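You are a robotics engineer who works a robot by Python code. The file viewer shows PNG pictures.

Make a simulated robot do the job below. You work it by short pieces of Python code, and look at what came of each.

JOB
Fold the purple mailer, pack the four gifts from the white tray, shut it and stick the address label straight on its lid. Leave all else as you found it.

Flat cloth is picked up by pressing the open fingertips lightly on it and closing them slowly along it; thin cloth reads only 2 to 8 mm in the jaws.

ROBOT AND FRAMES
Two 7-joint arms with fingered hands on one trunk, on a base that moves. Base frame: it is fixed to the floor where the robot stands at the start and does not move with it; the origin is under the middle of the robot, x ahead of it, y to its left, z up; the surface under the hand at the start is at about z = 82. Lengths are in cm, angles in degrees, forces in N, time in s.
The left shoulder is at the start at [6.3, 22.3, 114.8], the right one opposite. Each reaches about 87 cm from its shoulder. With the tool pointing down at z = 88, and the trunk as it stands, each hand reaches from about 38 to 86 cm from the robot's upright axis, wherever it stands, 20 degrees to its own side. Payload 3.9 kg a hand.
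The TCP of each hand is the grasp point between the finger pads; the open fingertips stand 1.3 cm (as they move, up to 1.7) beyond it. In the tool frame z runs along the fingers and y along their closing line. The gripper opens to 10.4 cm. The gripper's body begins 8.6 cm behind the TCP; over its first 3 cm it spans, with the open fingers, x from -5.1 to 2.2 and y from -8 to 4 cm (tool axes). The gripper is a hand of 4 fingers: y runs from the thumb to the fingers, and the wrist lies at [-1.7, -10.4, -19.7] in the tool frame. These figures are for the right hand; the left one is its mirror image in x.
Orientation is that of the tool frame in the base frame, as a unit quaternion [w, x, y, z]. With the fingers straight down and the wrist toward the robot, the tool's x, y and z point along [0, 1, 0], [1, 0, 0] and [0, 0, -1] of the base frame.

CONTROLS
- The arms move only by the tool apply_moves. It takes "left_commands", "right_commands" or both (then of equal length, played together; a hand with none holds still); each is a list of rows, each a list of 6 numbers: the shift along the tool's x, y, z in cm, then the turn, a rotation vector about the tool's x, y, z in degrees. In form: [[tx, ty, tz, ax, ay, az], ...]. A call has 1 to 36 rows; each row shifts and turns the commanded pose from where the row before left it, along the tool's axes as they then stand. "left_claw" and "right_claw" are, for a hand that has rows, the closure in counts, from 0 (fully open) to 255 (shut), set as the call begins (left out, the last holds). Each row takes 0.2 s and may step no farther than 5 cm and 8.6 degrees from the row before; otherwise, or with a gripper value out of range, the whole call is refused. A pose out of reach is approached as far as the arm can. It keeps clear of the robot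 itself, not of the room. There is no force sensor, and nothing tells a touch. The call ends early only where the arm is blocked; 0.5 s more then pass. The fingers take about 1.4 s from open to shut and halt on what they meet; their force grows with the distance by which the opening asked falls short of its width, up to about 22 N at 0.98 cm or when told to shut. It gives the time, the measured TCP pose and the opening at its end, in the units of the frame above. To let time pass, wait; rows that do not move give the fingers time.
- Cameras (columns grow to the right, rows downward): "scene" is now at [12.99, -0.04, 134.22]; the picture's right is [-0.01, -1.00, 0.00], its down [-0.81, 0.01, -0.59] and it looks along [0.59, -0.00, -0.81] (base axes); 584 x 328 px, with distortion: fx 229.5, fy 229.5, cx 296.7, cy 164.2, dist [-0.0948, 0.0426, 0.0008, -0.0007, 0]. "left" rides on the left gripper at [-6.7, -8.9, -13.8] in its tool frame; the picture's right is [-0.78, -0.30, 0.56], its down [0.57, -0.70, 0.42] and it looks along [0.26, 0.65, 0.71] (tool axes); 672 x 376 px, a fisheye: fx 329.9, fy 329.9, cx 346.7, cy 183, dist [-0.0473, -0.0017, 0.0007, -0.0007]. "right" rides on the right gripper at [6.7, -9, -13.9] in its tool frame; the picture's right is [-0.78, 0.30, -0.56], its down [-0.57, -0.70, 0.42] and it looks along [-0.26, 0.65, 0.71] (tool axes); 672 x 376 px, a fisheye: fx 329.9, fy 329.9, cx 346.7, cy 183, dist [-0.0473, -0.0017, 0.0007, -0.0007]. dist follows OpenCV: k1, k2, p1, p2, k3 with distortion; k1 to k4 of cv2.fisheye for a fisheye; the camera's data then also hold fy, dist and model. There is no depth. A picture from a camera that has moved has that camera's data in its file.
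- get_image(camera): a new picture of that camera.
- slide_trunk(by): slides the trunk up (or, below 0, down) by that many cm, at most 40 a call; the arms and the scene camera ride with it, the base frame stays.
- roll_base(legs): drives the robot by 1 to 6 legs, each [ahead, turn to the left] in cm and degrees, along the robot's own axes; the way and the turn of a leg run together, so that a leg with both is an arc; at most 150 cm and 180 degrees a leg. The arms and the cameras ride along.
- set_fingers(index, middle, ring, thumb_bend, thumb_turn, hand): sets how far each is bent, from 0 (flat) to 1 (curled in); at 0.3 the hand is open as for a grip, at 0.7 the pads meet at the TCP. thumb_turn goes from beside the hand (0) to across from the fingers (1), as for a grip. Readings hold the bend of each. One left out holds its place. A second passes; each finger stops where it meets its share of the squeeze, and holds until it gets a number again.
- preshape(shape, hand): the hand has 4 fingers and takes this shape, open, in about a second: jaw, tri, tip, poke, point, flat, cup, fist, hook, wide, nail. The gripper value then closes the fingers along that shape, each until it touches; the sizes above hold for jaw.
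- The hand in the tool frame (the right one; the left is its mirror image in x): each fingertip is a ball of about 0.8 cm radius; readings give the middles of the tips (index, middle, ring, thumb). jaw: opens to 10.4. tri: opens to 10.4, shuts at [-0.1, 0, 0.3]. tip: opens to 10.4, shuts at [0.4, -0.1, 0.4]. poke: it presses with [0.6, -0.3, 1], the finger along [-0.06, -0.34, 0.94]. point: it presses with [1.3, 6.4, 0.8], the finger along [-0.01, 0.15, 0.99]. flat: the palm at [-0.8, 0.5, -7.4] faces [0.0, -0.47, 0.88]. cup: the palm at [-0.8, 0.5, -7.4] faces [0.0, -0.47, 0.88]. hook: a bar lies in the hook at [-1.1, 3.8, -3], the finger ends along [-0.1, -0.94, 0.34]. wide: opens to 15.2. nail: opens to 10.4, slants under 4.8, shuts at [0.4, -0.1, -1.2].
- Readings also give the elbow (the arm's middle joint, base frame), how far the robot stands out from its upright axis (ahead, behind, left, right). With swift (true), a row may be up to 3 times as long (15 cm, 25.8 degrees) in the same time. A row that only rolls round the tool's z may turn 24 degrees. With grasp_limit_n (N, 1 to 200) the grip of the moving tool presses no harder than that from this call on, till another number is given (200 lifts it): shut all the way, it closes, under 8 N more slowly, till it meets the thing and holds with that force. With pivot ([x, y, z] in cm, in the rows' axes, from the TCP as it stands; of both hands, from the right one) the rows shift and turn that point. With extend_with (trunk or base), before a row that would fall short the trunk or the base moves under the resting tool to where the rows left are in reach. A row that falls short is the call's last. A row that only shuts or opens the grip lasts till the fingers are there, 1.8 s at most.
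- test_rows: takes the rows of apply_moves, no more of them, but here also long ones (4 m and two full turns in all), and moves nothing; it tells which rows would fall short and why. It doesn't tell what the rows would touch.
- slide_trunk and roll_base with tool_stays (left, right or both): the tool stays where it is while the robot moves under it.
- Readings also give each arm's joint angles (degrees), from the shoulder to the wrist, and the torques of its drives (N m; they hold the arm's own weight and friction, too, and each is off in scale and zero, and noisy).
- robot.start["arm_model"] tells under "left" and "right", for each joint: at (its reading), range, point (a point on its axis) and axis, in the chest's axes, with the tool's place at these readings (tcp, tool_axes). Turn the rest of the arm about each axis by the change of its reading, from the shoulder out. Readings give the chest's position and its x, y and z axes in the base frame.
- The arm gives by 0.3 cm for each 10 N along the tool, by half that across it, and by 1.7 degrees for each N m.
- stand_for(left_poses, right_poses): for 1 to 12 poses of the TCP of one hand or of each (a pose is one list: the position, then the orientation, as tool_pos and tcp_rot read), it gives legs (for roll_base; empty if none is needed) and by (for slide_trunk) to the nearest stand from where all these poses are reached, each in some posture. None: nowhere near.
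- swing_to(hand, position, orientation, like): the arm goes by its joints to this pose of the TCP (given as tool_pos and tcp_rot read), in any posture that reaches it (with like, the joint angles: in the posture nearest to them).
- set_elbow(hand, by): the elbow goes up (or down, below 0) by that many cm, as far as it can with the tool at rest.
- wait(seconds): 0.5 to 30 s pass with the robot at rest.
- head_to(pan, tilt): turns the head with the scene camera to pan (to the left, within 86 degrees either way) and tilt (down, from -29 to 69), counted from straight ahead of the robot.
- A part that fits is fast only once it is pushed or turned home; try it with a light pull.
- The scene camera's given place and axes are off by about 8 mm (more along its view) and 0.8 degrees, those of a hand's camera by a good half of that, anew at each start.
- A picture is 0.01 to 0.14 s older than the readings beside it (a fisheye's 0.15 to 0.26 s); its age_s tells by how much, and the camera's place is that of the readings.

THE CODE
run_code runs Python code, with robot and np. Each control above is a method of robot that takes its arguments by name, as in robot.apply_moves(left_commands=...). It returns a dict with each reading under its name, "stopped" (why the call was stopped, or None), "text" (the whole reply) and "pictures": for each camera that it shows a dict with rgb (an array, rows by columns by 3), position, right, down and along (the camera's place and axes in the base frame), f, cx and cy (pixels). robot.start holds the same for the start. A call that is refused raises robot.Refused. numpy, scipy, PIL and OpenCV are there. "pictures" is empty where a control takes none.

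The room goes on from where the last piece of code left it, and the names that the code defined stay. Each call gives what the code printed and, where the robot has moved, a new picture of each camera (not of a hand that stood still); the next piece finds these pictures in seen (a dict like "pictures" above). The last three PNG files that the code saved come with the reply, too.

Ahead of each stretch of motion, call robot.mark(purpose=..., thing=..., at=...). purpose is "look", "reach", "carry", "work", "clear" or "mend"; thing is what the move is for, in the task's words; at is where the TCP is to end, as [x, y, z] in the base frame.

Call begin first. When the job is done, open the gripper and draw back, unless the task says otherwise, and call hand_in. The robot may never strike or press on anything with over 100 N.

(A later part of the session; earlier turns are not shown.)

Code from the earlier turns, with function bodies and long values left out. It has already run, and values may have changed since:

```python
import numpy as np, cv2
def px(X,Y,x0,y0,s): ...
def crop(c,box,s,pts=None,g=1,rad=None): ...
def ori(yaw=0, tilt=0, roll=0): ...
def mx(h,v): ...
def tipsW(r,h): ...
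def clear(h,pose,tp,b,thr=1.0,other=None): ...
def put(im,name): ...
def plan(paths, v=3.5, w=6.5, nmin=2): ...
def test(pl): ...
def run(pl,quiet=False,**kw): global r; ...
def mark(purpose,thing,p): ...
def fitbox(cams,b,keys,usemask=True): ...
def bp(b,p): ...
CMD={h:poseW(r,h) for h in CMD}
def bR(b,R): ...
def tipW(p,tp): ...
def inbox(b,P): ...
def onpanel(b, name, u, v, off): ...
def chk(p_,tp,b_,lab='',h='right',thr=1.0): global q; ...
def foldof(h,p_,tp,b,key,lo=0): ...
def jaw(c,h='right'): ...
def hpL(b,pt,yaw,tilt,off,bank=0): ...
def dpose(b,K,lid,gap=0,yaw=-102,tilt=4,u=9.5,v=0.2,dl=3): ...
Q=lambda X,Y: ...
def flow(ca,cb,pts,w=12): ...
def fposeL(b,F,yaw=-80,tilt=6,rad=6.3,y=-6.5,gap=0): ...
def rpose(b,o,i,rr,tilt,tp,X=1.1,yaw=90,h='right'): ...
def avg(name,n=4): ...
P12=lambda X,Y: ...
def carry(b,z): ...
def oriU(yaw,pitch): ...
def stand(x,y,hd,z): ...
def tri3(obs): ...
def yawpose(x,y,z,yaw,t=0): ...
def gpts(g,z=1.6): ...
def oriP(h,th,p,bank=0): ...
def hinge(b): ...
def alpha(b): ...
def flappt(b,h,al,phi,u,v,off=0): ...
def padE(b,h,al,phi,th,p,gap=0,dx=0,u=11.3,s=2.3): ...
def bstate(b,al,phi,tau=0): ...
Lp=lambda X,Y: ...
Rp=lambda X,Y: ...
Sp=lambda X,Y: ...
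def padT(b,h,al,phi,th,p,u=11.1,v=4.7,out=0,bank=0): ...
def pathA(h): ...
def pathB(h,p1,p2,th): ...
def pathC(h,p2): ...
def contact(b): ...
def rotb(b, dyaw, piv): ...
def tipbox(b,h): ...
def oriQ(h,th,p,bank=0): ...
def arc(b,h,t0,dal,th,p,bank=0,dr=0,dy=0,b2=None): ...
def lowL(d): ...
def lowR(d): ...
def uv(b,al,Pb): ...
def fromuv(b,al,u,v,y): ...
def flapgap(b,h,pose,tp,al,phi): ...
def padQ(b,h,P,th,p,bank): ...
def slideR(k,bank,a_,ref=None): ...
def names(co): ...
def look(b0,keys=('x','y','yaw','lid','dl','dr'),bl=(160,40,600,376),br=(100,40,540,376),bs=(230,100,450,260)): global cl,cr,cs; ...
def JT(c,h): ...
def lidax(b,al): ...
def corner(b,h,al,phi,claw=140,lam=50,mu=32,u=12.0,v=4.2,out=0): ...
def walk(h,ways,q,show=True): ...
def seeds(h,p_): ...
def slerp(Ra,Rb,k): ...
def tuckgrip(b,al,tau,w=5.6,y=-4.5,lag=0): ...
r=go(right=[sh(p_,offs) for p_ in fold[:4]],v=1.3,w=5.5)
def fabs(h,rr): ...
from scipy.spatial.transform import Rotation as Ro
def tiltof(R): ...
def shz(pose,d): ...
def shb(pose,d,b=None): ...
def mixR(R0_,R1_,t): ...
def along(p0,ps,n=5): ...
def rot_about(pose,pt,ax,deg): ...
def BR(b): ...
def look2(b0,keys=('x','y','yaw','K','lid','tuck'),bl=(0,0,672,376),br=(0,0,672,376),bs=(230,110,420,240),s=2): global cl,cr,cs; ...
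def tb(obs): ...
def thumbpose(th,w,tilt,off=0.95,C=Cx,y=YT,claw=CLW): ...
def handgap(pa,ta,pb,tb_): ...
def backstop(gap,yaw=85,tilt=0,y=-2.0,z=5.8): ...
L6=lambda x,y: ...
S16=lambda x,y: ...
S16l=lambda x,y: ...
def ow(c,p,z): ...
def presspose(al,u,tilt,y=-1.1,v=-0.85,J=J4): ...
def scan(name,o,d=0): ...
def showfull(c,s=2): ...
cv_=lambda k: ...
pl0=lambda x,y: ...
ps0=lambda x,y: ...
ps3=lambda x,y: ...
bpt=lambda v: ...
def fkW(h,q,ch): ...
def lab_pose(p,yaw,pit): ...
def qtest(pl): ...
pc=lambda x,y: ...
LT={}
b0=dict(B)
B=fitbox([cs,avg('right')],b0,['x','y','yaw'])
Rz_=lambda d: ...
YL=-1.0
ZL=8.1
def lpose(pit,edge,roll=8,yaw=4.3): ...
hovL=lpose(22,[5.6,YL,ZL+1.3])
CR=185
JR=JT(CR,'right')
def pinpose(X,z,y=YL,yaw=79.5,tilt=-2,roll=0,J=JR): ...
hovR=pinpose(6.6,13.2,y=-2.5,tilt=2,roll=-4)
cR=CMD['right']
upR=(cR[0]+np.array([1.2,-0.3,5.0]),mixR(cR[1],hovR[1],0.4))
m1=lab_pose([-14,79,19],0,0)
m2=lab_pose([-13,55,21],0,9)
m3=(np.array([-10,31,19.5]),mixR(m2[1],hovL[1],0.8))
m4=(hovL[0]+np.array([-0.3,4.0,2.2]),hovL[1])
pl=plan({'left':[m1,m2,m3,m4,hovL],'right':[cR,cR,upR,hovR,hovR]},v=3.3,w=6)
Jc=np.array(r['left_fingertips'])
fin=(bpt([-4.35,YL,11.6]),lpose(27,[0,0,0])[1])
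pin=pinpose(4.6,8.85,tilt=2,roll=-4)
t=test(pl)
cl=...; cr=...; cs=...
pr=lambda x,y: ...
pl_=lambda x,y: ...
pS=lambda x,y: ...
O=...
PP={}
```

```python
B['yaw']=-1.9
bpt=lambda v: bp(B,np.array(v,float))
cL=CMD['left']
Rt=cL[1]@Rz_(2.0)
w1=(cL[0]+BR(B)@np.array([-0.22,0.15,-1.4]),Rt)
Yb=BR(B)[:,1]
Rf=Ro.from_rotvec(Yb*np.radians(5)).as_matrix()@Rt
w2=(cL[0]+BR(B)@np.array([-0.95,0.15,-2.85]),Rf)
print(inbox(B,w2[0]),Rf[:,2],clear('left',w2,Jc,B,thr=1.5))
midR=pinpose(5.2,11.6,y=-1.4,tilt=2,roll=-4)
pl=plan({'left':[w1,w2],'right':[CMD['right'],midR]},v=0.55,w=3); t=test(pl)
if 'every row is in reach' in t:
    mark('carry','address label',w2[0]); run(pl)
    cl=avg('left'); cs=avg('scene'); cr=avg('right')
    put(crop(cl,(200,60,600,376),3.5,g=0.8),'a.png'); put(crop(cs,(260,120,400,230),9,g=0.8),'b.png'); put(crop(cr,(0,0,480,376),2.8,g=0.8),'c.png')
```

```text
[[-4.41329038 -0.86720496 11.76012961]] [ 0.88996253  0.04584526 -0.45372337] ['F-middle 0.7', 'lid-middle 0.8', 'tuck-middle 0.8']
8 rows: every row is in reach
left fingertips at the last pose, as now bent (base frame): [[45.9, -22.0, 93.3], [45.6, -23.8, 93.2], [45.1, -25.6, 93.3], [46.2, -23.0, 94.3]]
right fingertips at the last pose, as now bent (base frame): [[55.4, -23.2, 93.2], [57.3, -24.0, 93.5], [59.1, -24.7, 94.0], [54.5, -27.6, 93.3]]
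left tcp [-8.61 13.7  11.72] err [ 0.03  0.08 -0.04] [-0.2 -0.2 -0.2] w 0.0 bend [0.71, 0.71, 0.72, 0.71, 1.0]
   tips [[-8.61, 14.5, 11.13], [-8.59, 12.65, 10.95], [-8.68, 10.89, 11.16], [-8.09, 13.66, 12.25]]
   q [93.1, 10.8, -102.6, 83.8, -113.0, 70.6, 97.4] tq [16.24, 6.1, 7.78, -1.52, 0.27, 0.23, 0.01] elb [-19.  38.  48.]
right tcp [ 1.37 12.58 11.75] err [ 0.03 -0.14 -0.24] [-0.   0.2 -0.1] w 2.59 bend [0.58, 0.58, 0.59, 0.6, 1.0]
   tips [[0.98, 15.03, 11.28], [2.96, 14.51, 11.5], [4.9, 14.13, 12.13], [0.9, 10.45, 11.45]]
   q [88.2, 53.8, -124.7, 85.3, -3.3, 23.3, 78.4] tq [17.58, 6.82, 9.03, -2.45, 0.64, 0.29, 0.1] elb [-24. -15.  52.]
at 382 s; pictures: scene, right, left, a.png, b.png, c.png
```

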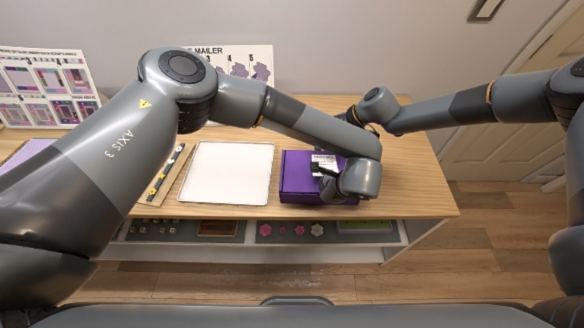

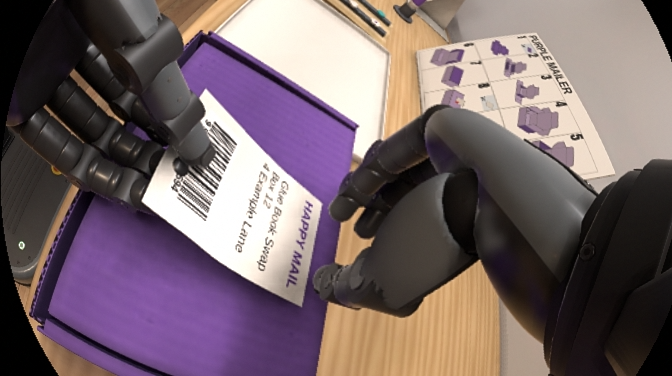

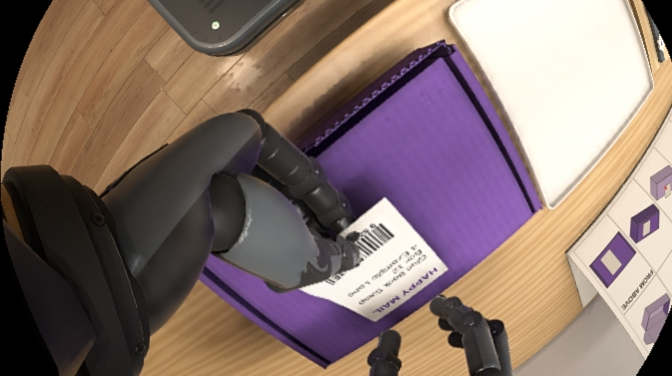

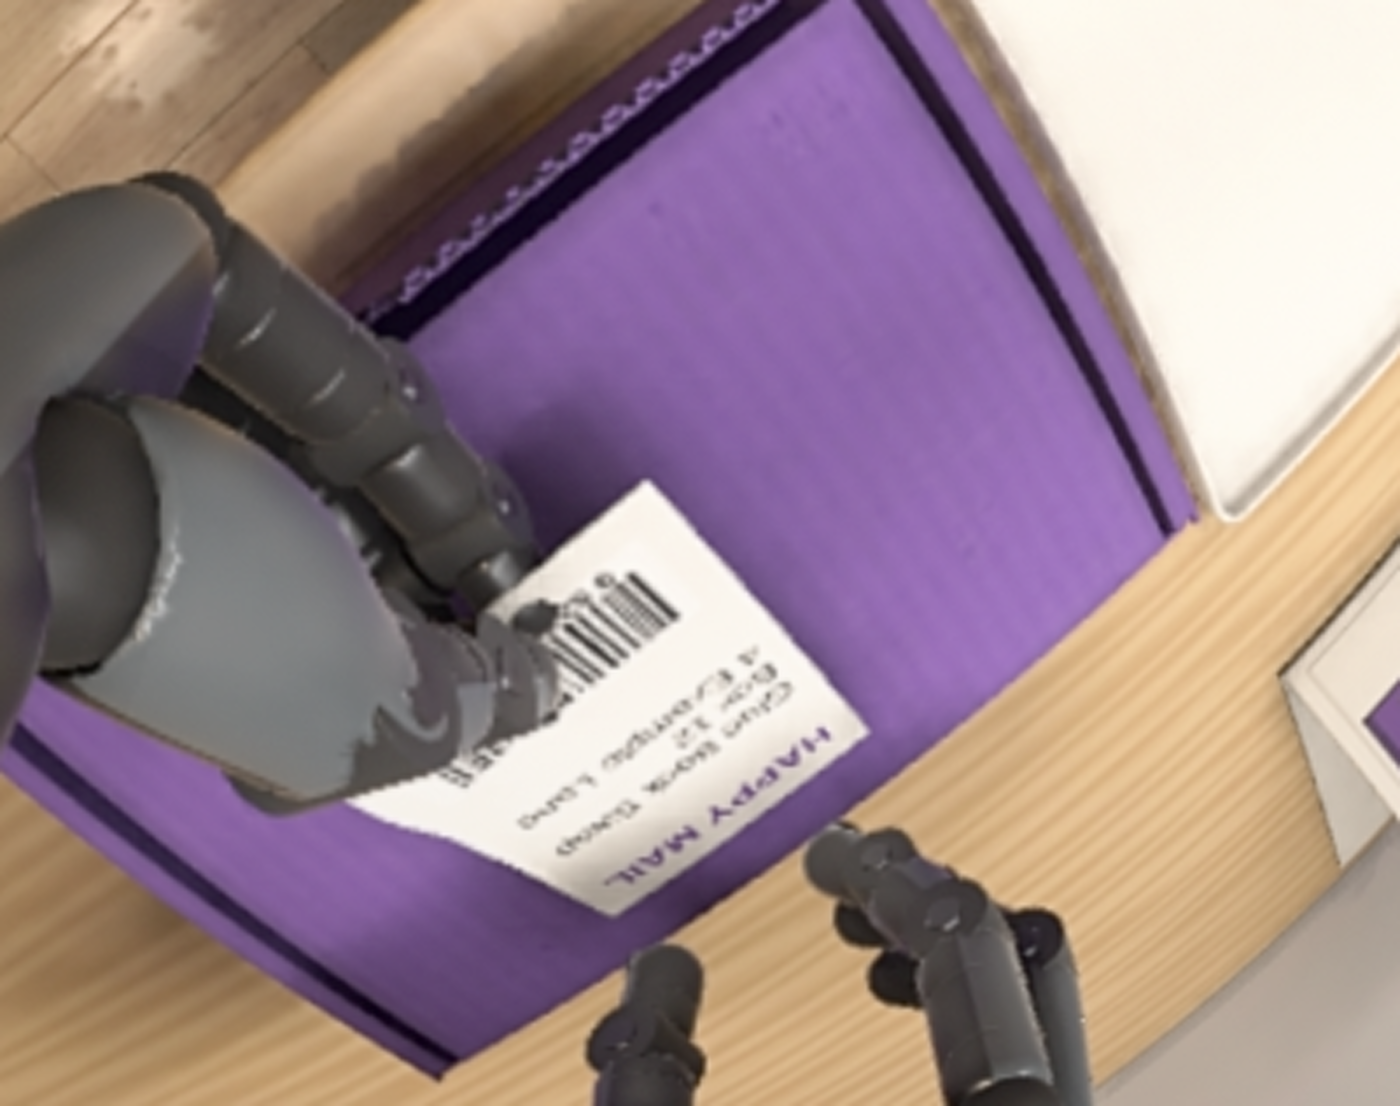

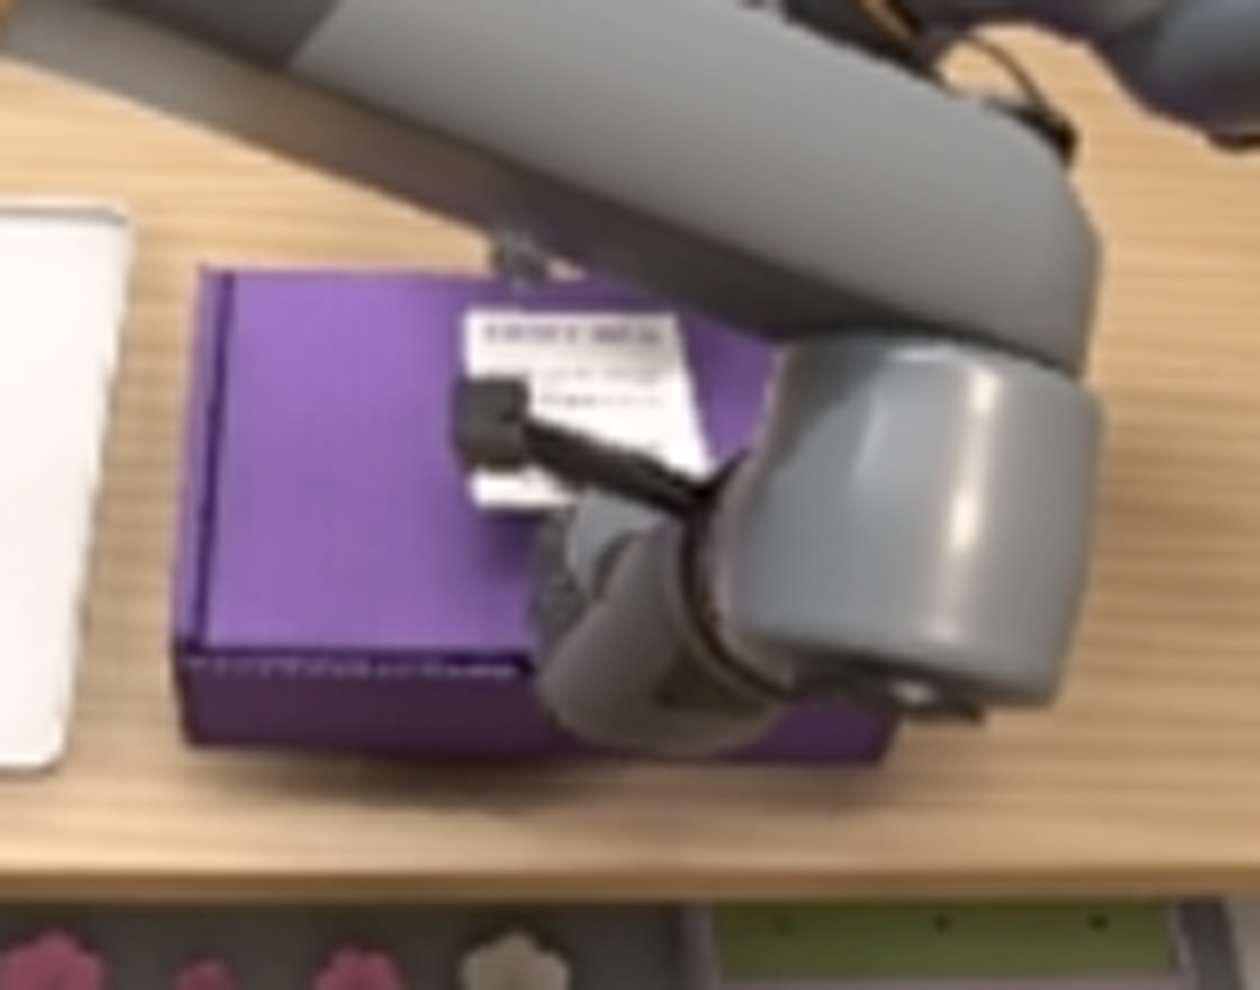

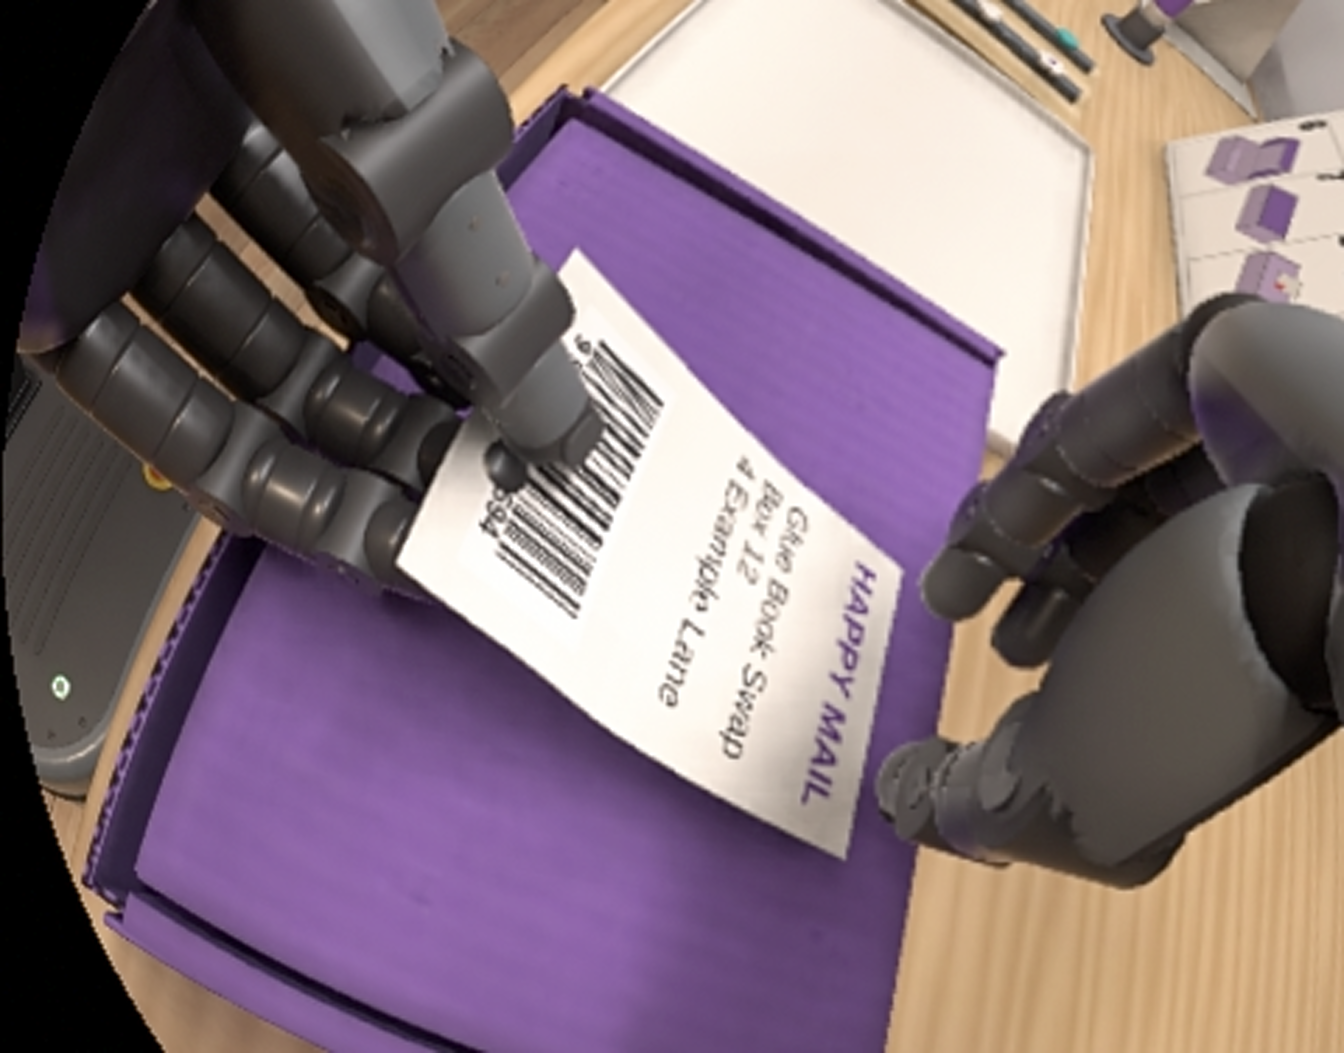

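```python
O={'fl':[(cr,pr(903,574)),(cl,pl_(872,733)),(cs,pS(465,311))],'fr':[(cr,pr(845,860)),(cl,pl_(612,918)),(cs,pS(675,314))],'nl':[(cr,pr(577,247)),(cl,pl_(648,480)),(cs,pS(473,507))],
'BL':[(cr,pr(1005,354)),(cl,pl_(1196,518)),(cs,pS(201,267))]}
for k,o in O.items():
    p,e=tri3(o); PP[k]=np.array(p).ravel(); print(k,PP[k].round(2),inbox(B,PP[k]).round(2),e)
def ang(a,b): d=np.array(a)-np.array(b); return round(float(np.degrees(np.arctan2(-d[0],d[1]))),2)
z=8.2
print('right cam: label',ang(ow(cr,pr(903,574),z),ow(cr,pr(845,860),z)),'hinge',ang(ow(cr,pr(997,372),z),ow(cr,pr(886,1050),z)))
print('left cam: label',ang(ow(cl,pl_(872,733),z),ow(cl,pl_(612,918),z)),'hinge',ang(ow(cl,pl_(1165,538),z),ow(cl,pl_(462,1062),z)))
```

```text
fl [ 1.59 17.07  7.9 ] [[5.69 2.92 7.9 ]] [0.08, 0.02, 0.1]
fr [1.33 9.38 7.93] [[ 5.69 -4.78  7.93]] [0.07, 0.09, 0.15]
nl [-9.41 17.43 12.06] [[-5.31  2.92 12.06]] [0.01, 0.04, 0.05]
BL [ 3.81 26.81  7.86] [[ 7.59 12.73  7.86]] [0.01, 0.05, 0.04]
right cam: label -1.67 hinge -1.53
left cam: label -2.42 hinge -1.8
at 382 s; pictures: none, as the robot has not moved
```

```python
pin=pinpose(4.65,8.55,y=-0.9,tilt=1,roll=-4)
pl=plan({'right':[pinpose(4.65,9.8,y=-0.9,tilt=1,roll=-4),pin]},v=0.6,w=3); t=test(pl)
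if 'every row is in reach' in t:
    r0=r
    mark('work','address label',pin[0]); run(pl)
    print(inbox(B,tipsW(r,'right')).round(2).tolist())
    cl=avg('left'); cs=avg('scene'); cr=avg('right')
    put(crop(cl,(200,60,600,376),3.5,g=0.8),'a.png'); put(crop(cr,(0,0,480,376),2.8,g=0.8),'c.png')
```

```text
7 rows: every row is in reach
right fingertips at the last pose, as now bent (base frame): [[55.0, -22.6, 90.1], [56.8, -23.4, 90.4], [58.7, -24.1, 90.9], [54.1, -27.0, 90.3]]
right tcp [ 0.88 13.22  9.18] err [ 0.07 -0.02  0.24] [-0.3  0.2 -0.1] w 2.99 bend [0.6, 0.59, 0.59, 0.59, 1.0]
   tips [[0.48, 15.57, 8.69], [2.47, 15.15, 8.88], [4.41, 14.78, 9.52], [0.48, 11.06, 8.86]]
   q [86.3, 50.9, -124.9, 83.7, -3.3, 21.2, 78.4] tq [11.84, 3.57, 3.42, -1.55, -0.12, -0.85, -0.12] elb [-23. -14.  51.]
[[4.64, 1.39, 8.69], [6.64, 1.03, 8.88], [8.59, 0.73, 9.52], [4.79, -3.12, 8.86]]
at 384 s; pictures: scene, right, a.png, c.png
```

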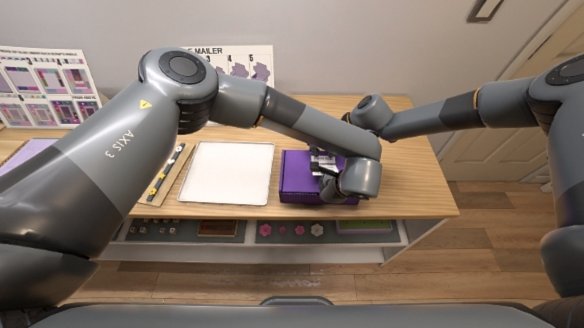

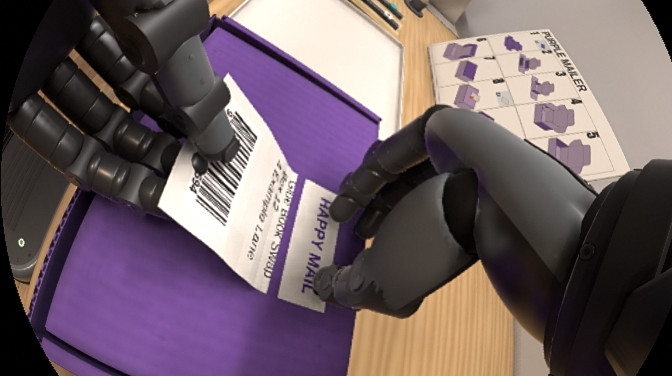

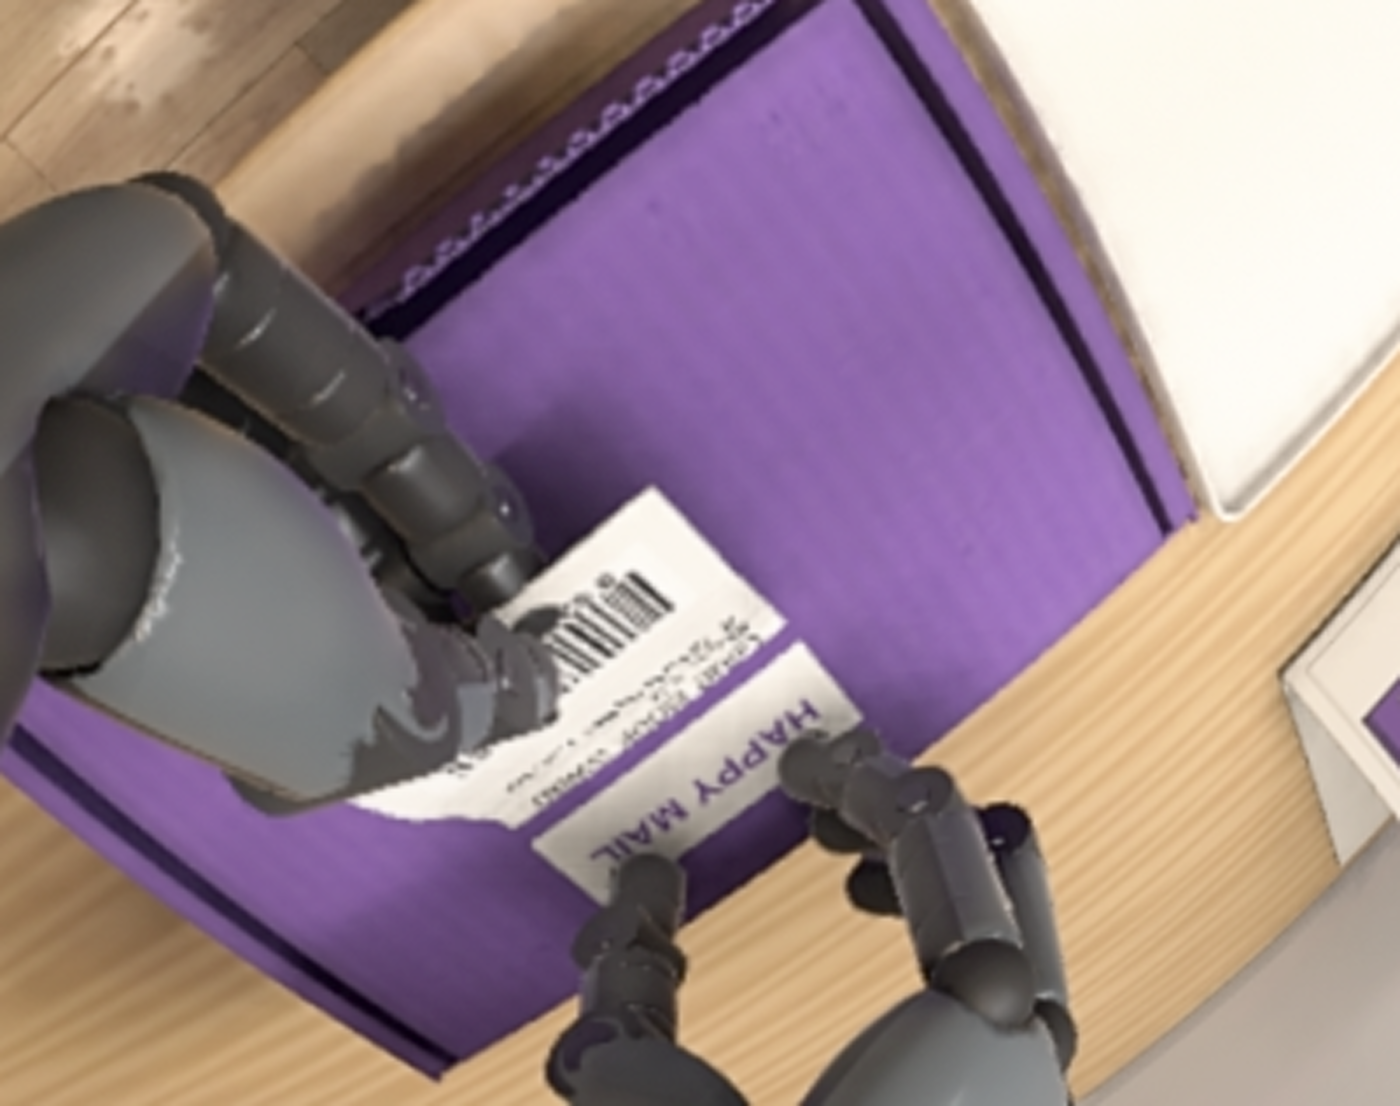

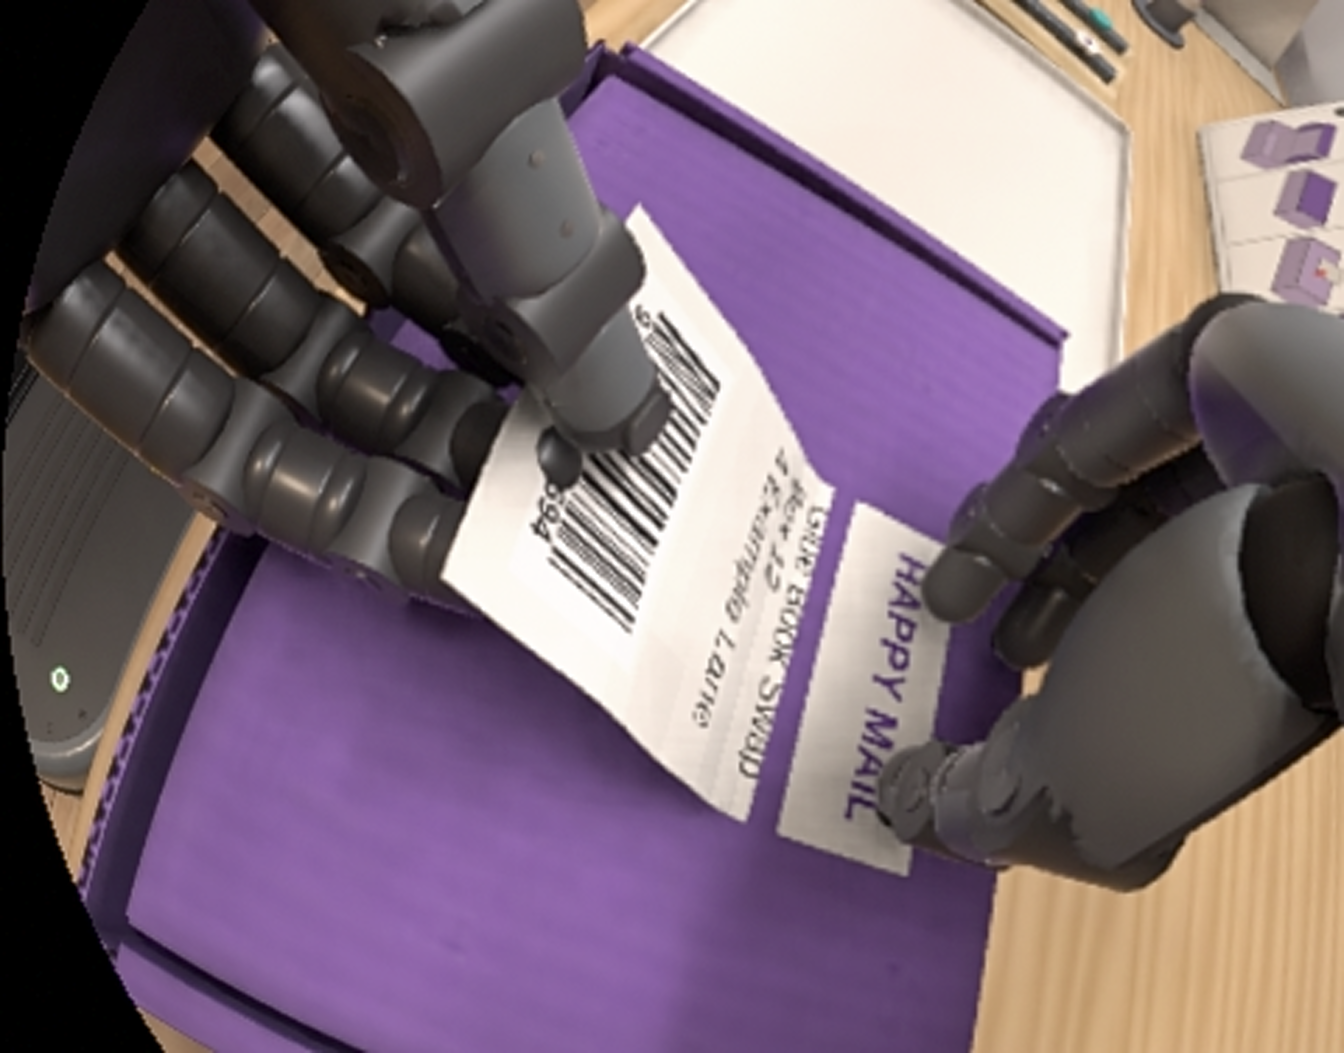

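```python
cL=CMD['left']
out=[(cL[0]+BR(B)@np.array(d,float),cL[1]) for d in ([-0.3,0,0.35],[-2.6,0,0.3],[-6.5,1.0,1.2])]
Jo=JT(220,'left')
for q in out: print(clear('left',q,Jo,B,thr=1.0))
pl=plan({'left':out},v=1.0,w=3); t=test(pl)
if 'every row is in reach' in t:
    mark('clear','address label',out[-1][0])
    hold=plan({'left':[(cL[0]+BR(B)@np.array([0.05,0,0.2]),cL[1])]},v=1,w=3,nmin=2)
    run(hold,left_claw=220,quiet=True)
    pl=plan({'left':out[1:]},v=1.2,w=3); run(pl)
    cl=avg('left'); cs=avg('scene'); cr=avg('right')
    put(crop(cl,(200,60,600,376),3.5,g=0.8),'a.png'); put(crop(cr,(0,0,480,376),2.8,g=0.8),'c.png')
```

```text
['F-ring 0.4', 'lid-middle 0.6', 'tuck-middle 0.6']
['F-middle 0.8']
[]
8 rows: every row is in reach
left fingertips at the last pose, as now bent (base frame): [[39.7, -19.7, 94.5], [39.5, -21.5, 94.4], [38.9, -23.2, 94.5], [40.1, -20.6, 95.5]]
left tcp [-15.05  14.9   13.05] err [0.05 0.06 0.09] [-0.1 -0.3 -0.2] w 1.43 bend [0.64, 0.64, 0.65, 0.64, 1.0]
   tips [[-15.28, 15.96, 11.64], [-15.43, 14.07, 11.39], [-15.82, 12.1, 11.25], [-14.02, 14.69, 14.29]]
   q [95.6, 11.2, -102.8, 95.7, -113.9, 74.5, 108.1] tq [14.44, 6.84, 7.78, -0.95, 0.31, 0.24, 0.01] elb [-20.  38.  50.]
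at 388 s; pictures: scene, left, a.png, c.png
```

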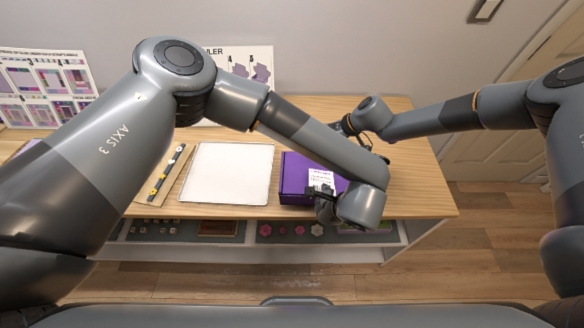

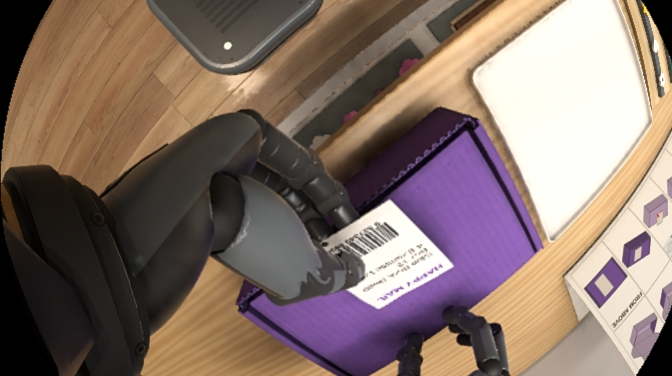

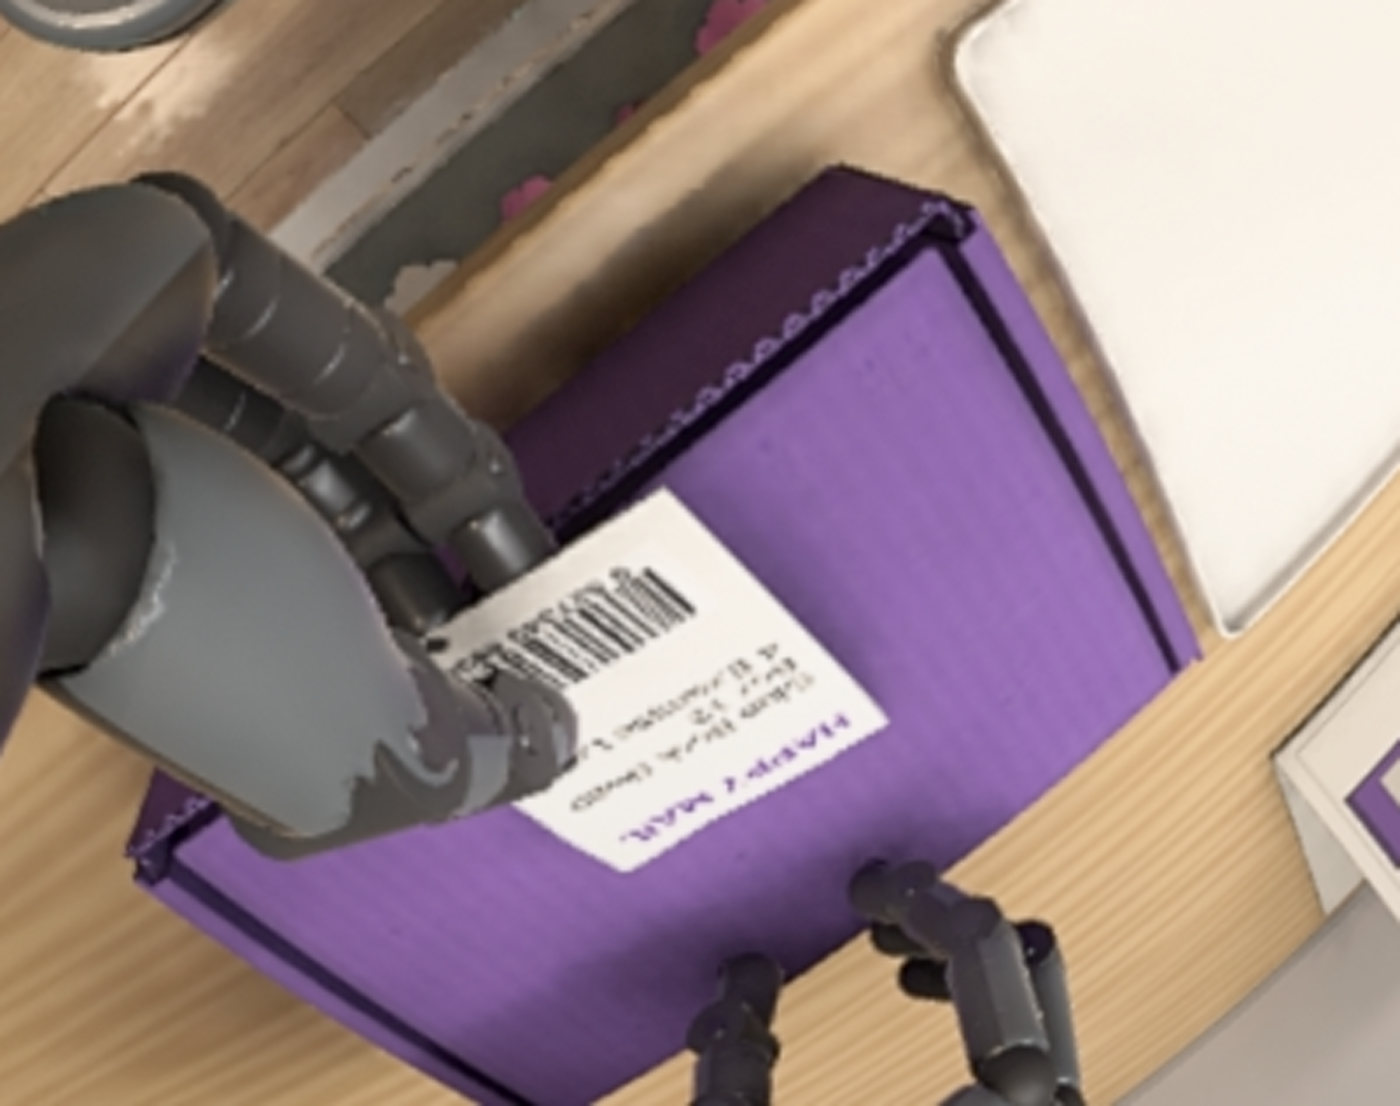

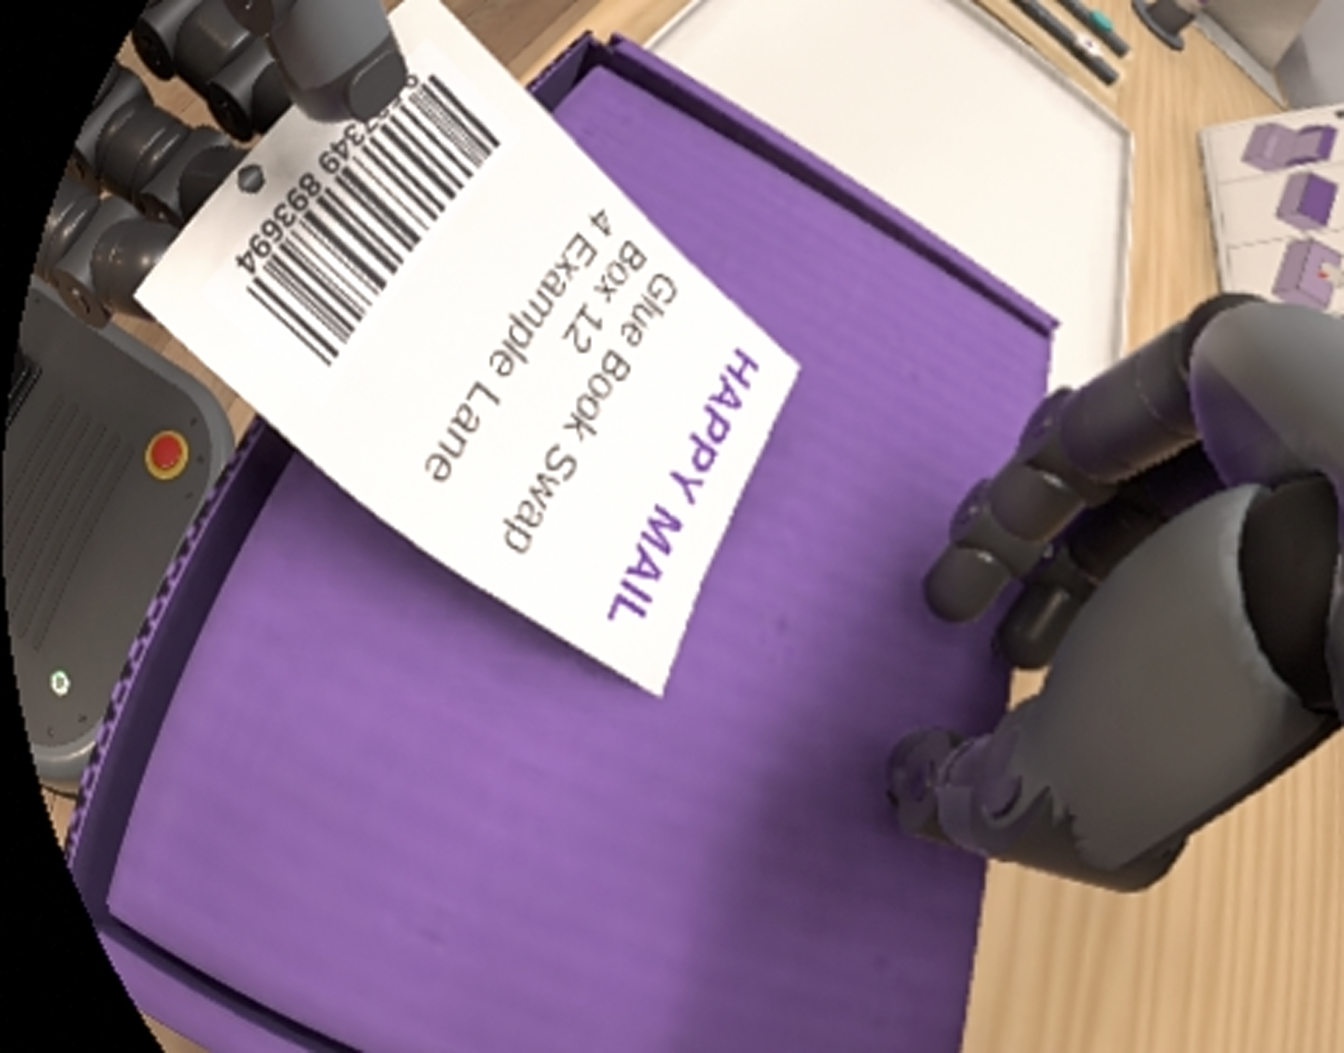

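```python
print(r['text'])
print(inbox(B,tipsW(r,'right')).round(2).tolist())
O={'fl':[(cr,pr(802,367)),(cl,pl_(890,720))],'fr':[(cr,pr(662,697)),(cl,pl_(622,873))],
'BL':[(cr,pr(1060,322)),(cl,pl_(1202,659))]}
for k,o in O.items():
    p,e=tri3(o); PP[k]=np.array(p).ravel(); print(k,PP[k].round(2),inbox(B,PP[k]).round(2),e)
put(crop(cr,(20,0,190,140),8,g=0.7),'a.png'); put(crop(cl,(285,185,415,295),10,g=0.7),'b.png'); put(crop(cs,(290,150,370,230),14,g=0.7),'c.png')
```

```text
clock: 387.5
left_tool_pos: [39.66, -20.42, 95.1]
left_tcp_rot: [0.38, -0.502, 0.688, -0.362]
left_gripper_width: 1.43
left_shape: jaw
left_bend: [0.64, 0.64, 0.65, 0.64, 1.0]
left_fingertips: [[-0.81, 1.51, 0.47], [1.1, 1.5, 0.37], [3.07, 1.49, 0.0], [-0.03, -1.58, 0.35]]
left_joint angles: [95.6, 11.2, -102.8, 95.7, -113.9, 74.5, 108.1]
left_joint torques: [14.44, 6.84, 7.78, -0.95, 0.31, 0.24, 0.01]
left_elbow: [39.21, 2.77, 132.34]
right_tool_pos: [55.05, -24.85, 91.26]
right_tcp_rot: [0.034, 0.197, 0.98, 0.002]
right_gripper_width: 2.92
right_shape: jaw
right_bend: [0.61, 0.6, 0.59, 0.6, 1.0]
right_fingertips: [[0.88, 2.14, 0.3], [-1.14, 2.23, 0.28], [-3.12, 2.29, -0.1], [0.07, -1.86, 0.22]]
right_joint angles: [85.3, 50.9, -124.2, 83.3, -3.1, 21.3, 77.6]
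right_joint torques: [13.14, 4.39, 4.1, -2.23, -0.06, -0.81, -0.13]
right_elbow: [26.97, -47.61, 132.44]
left joints allow a turn about the tool's z of: [40.0, -60.0]
trunk travel left (down, up): [-75.0, 19.0]
robot x, y, heading: [-0.19, -5.69, -10.4]
stands out: [62.9, 23.8, 29.1, 44.1]
chest position: [-0.23, -5.55, 129.81]
chest axes: [[0.9833, -0.1821, 0.0015], [0.1821, 0.9833, -0.0001], [-0.0015, 0.0004, 1.0]]
head pan, tilt: [0.1, 54.0]
[[4.67, 1.36, 8.89], [6.66, 1.08, 9.04], [8.59, 0.77, 9.55], [4.72, -2.72, 8.95]]
fl [-4.57 18.85  9.19] [[-0.52  4.49  9.19]] [0.13, 0.13]
fr [-4.96 11.27  8.01] [[-0.66 -3.1   8.01]] [0.14, 0.14]
BL [ 3.07 26.79  8.28] [[ 6.86 12.68  8.28]] [0.1, 0.1]
at 388 s; pictures: a.png, b.png, c.png
```

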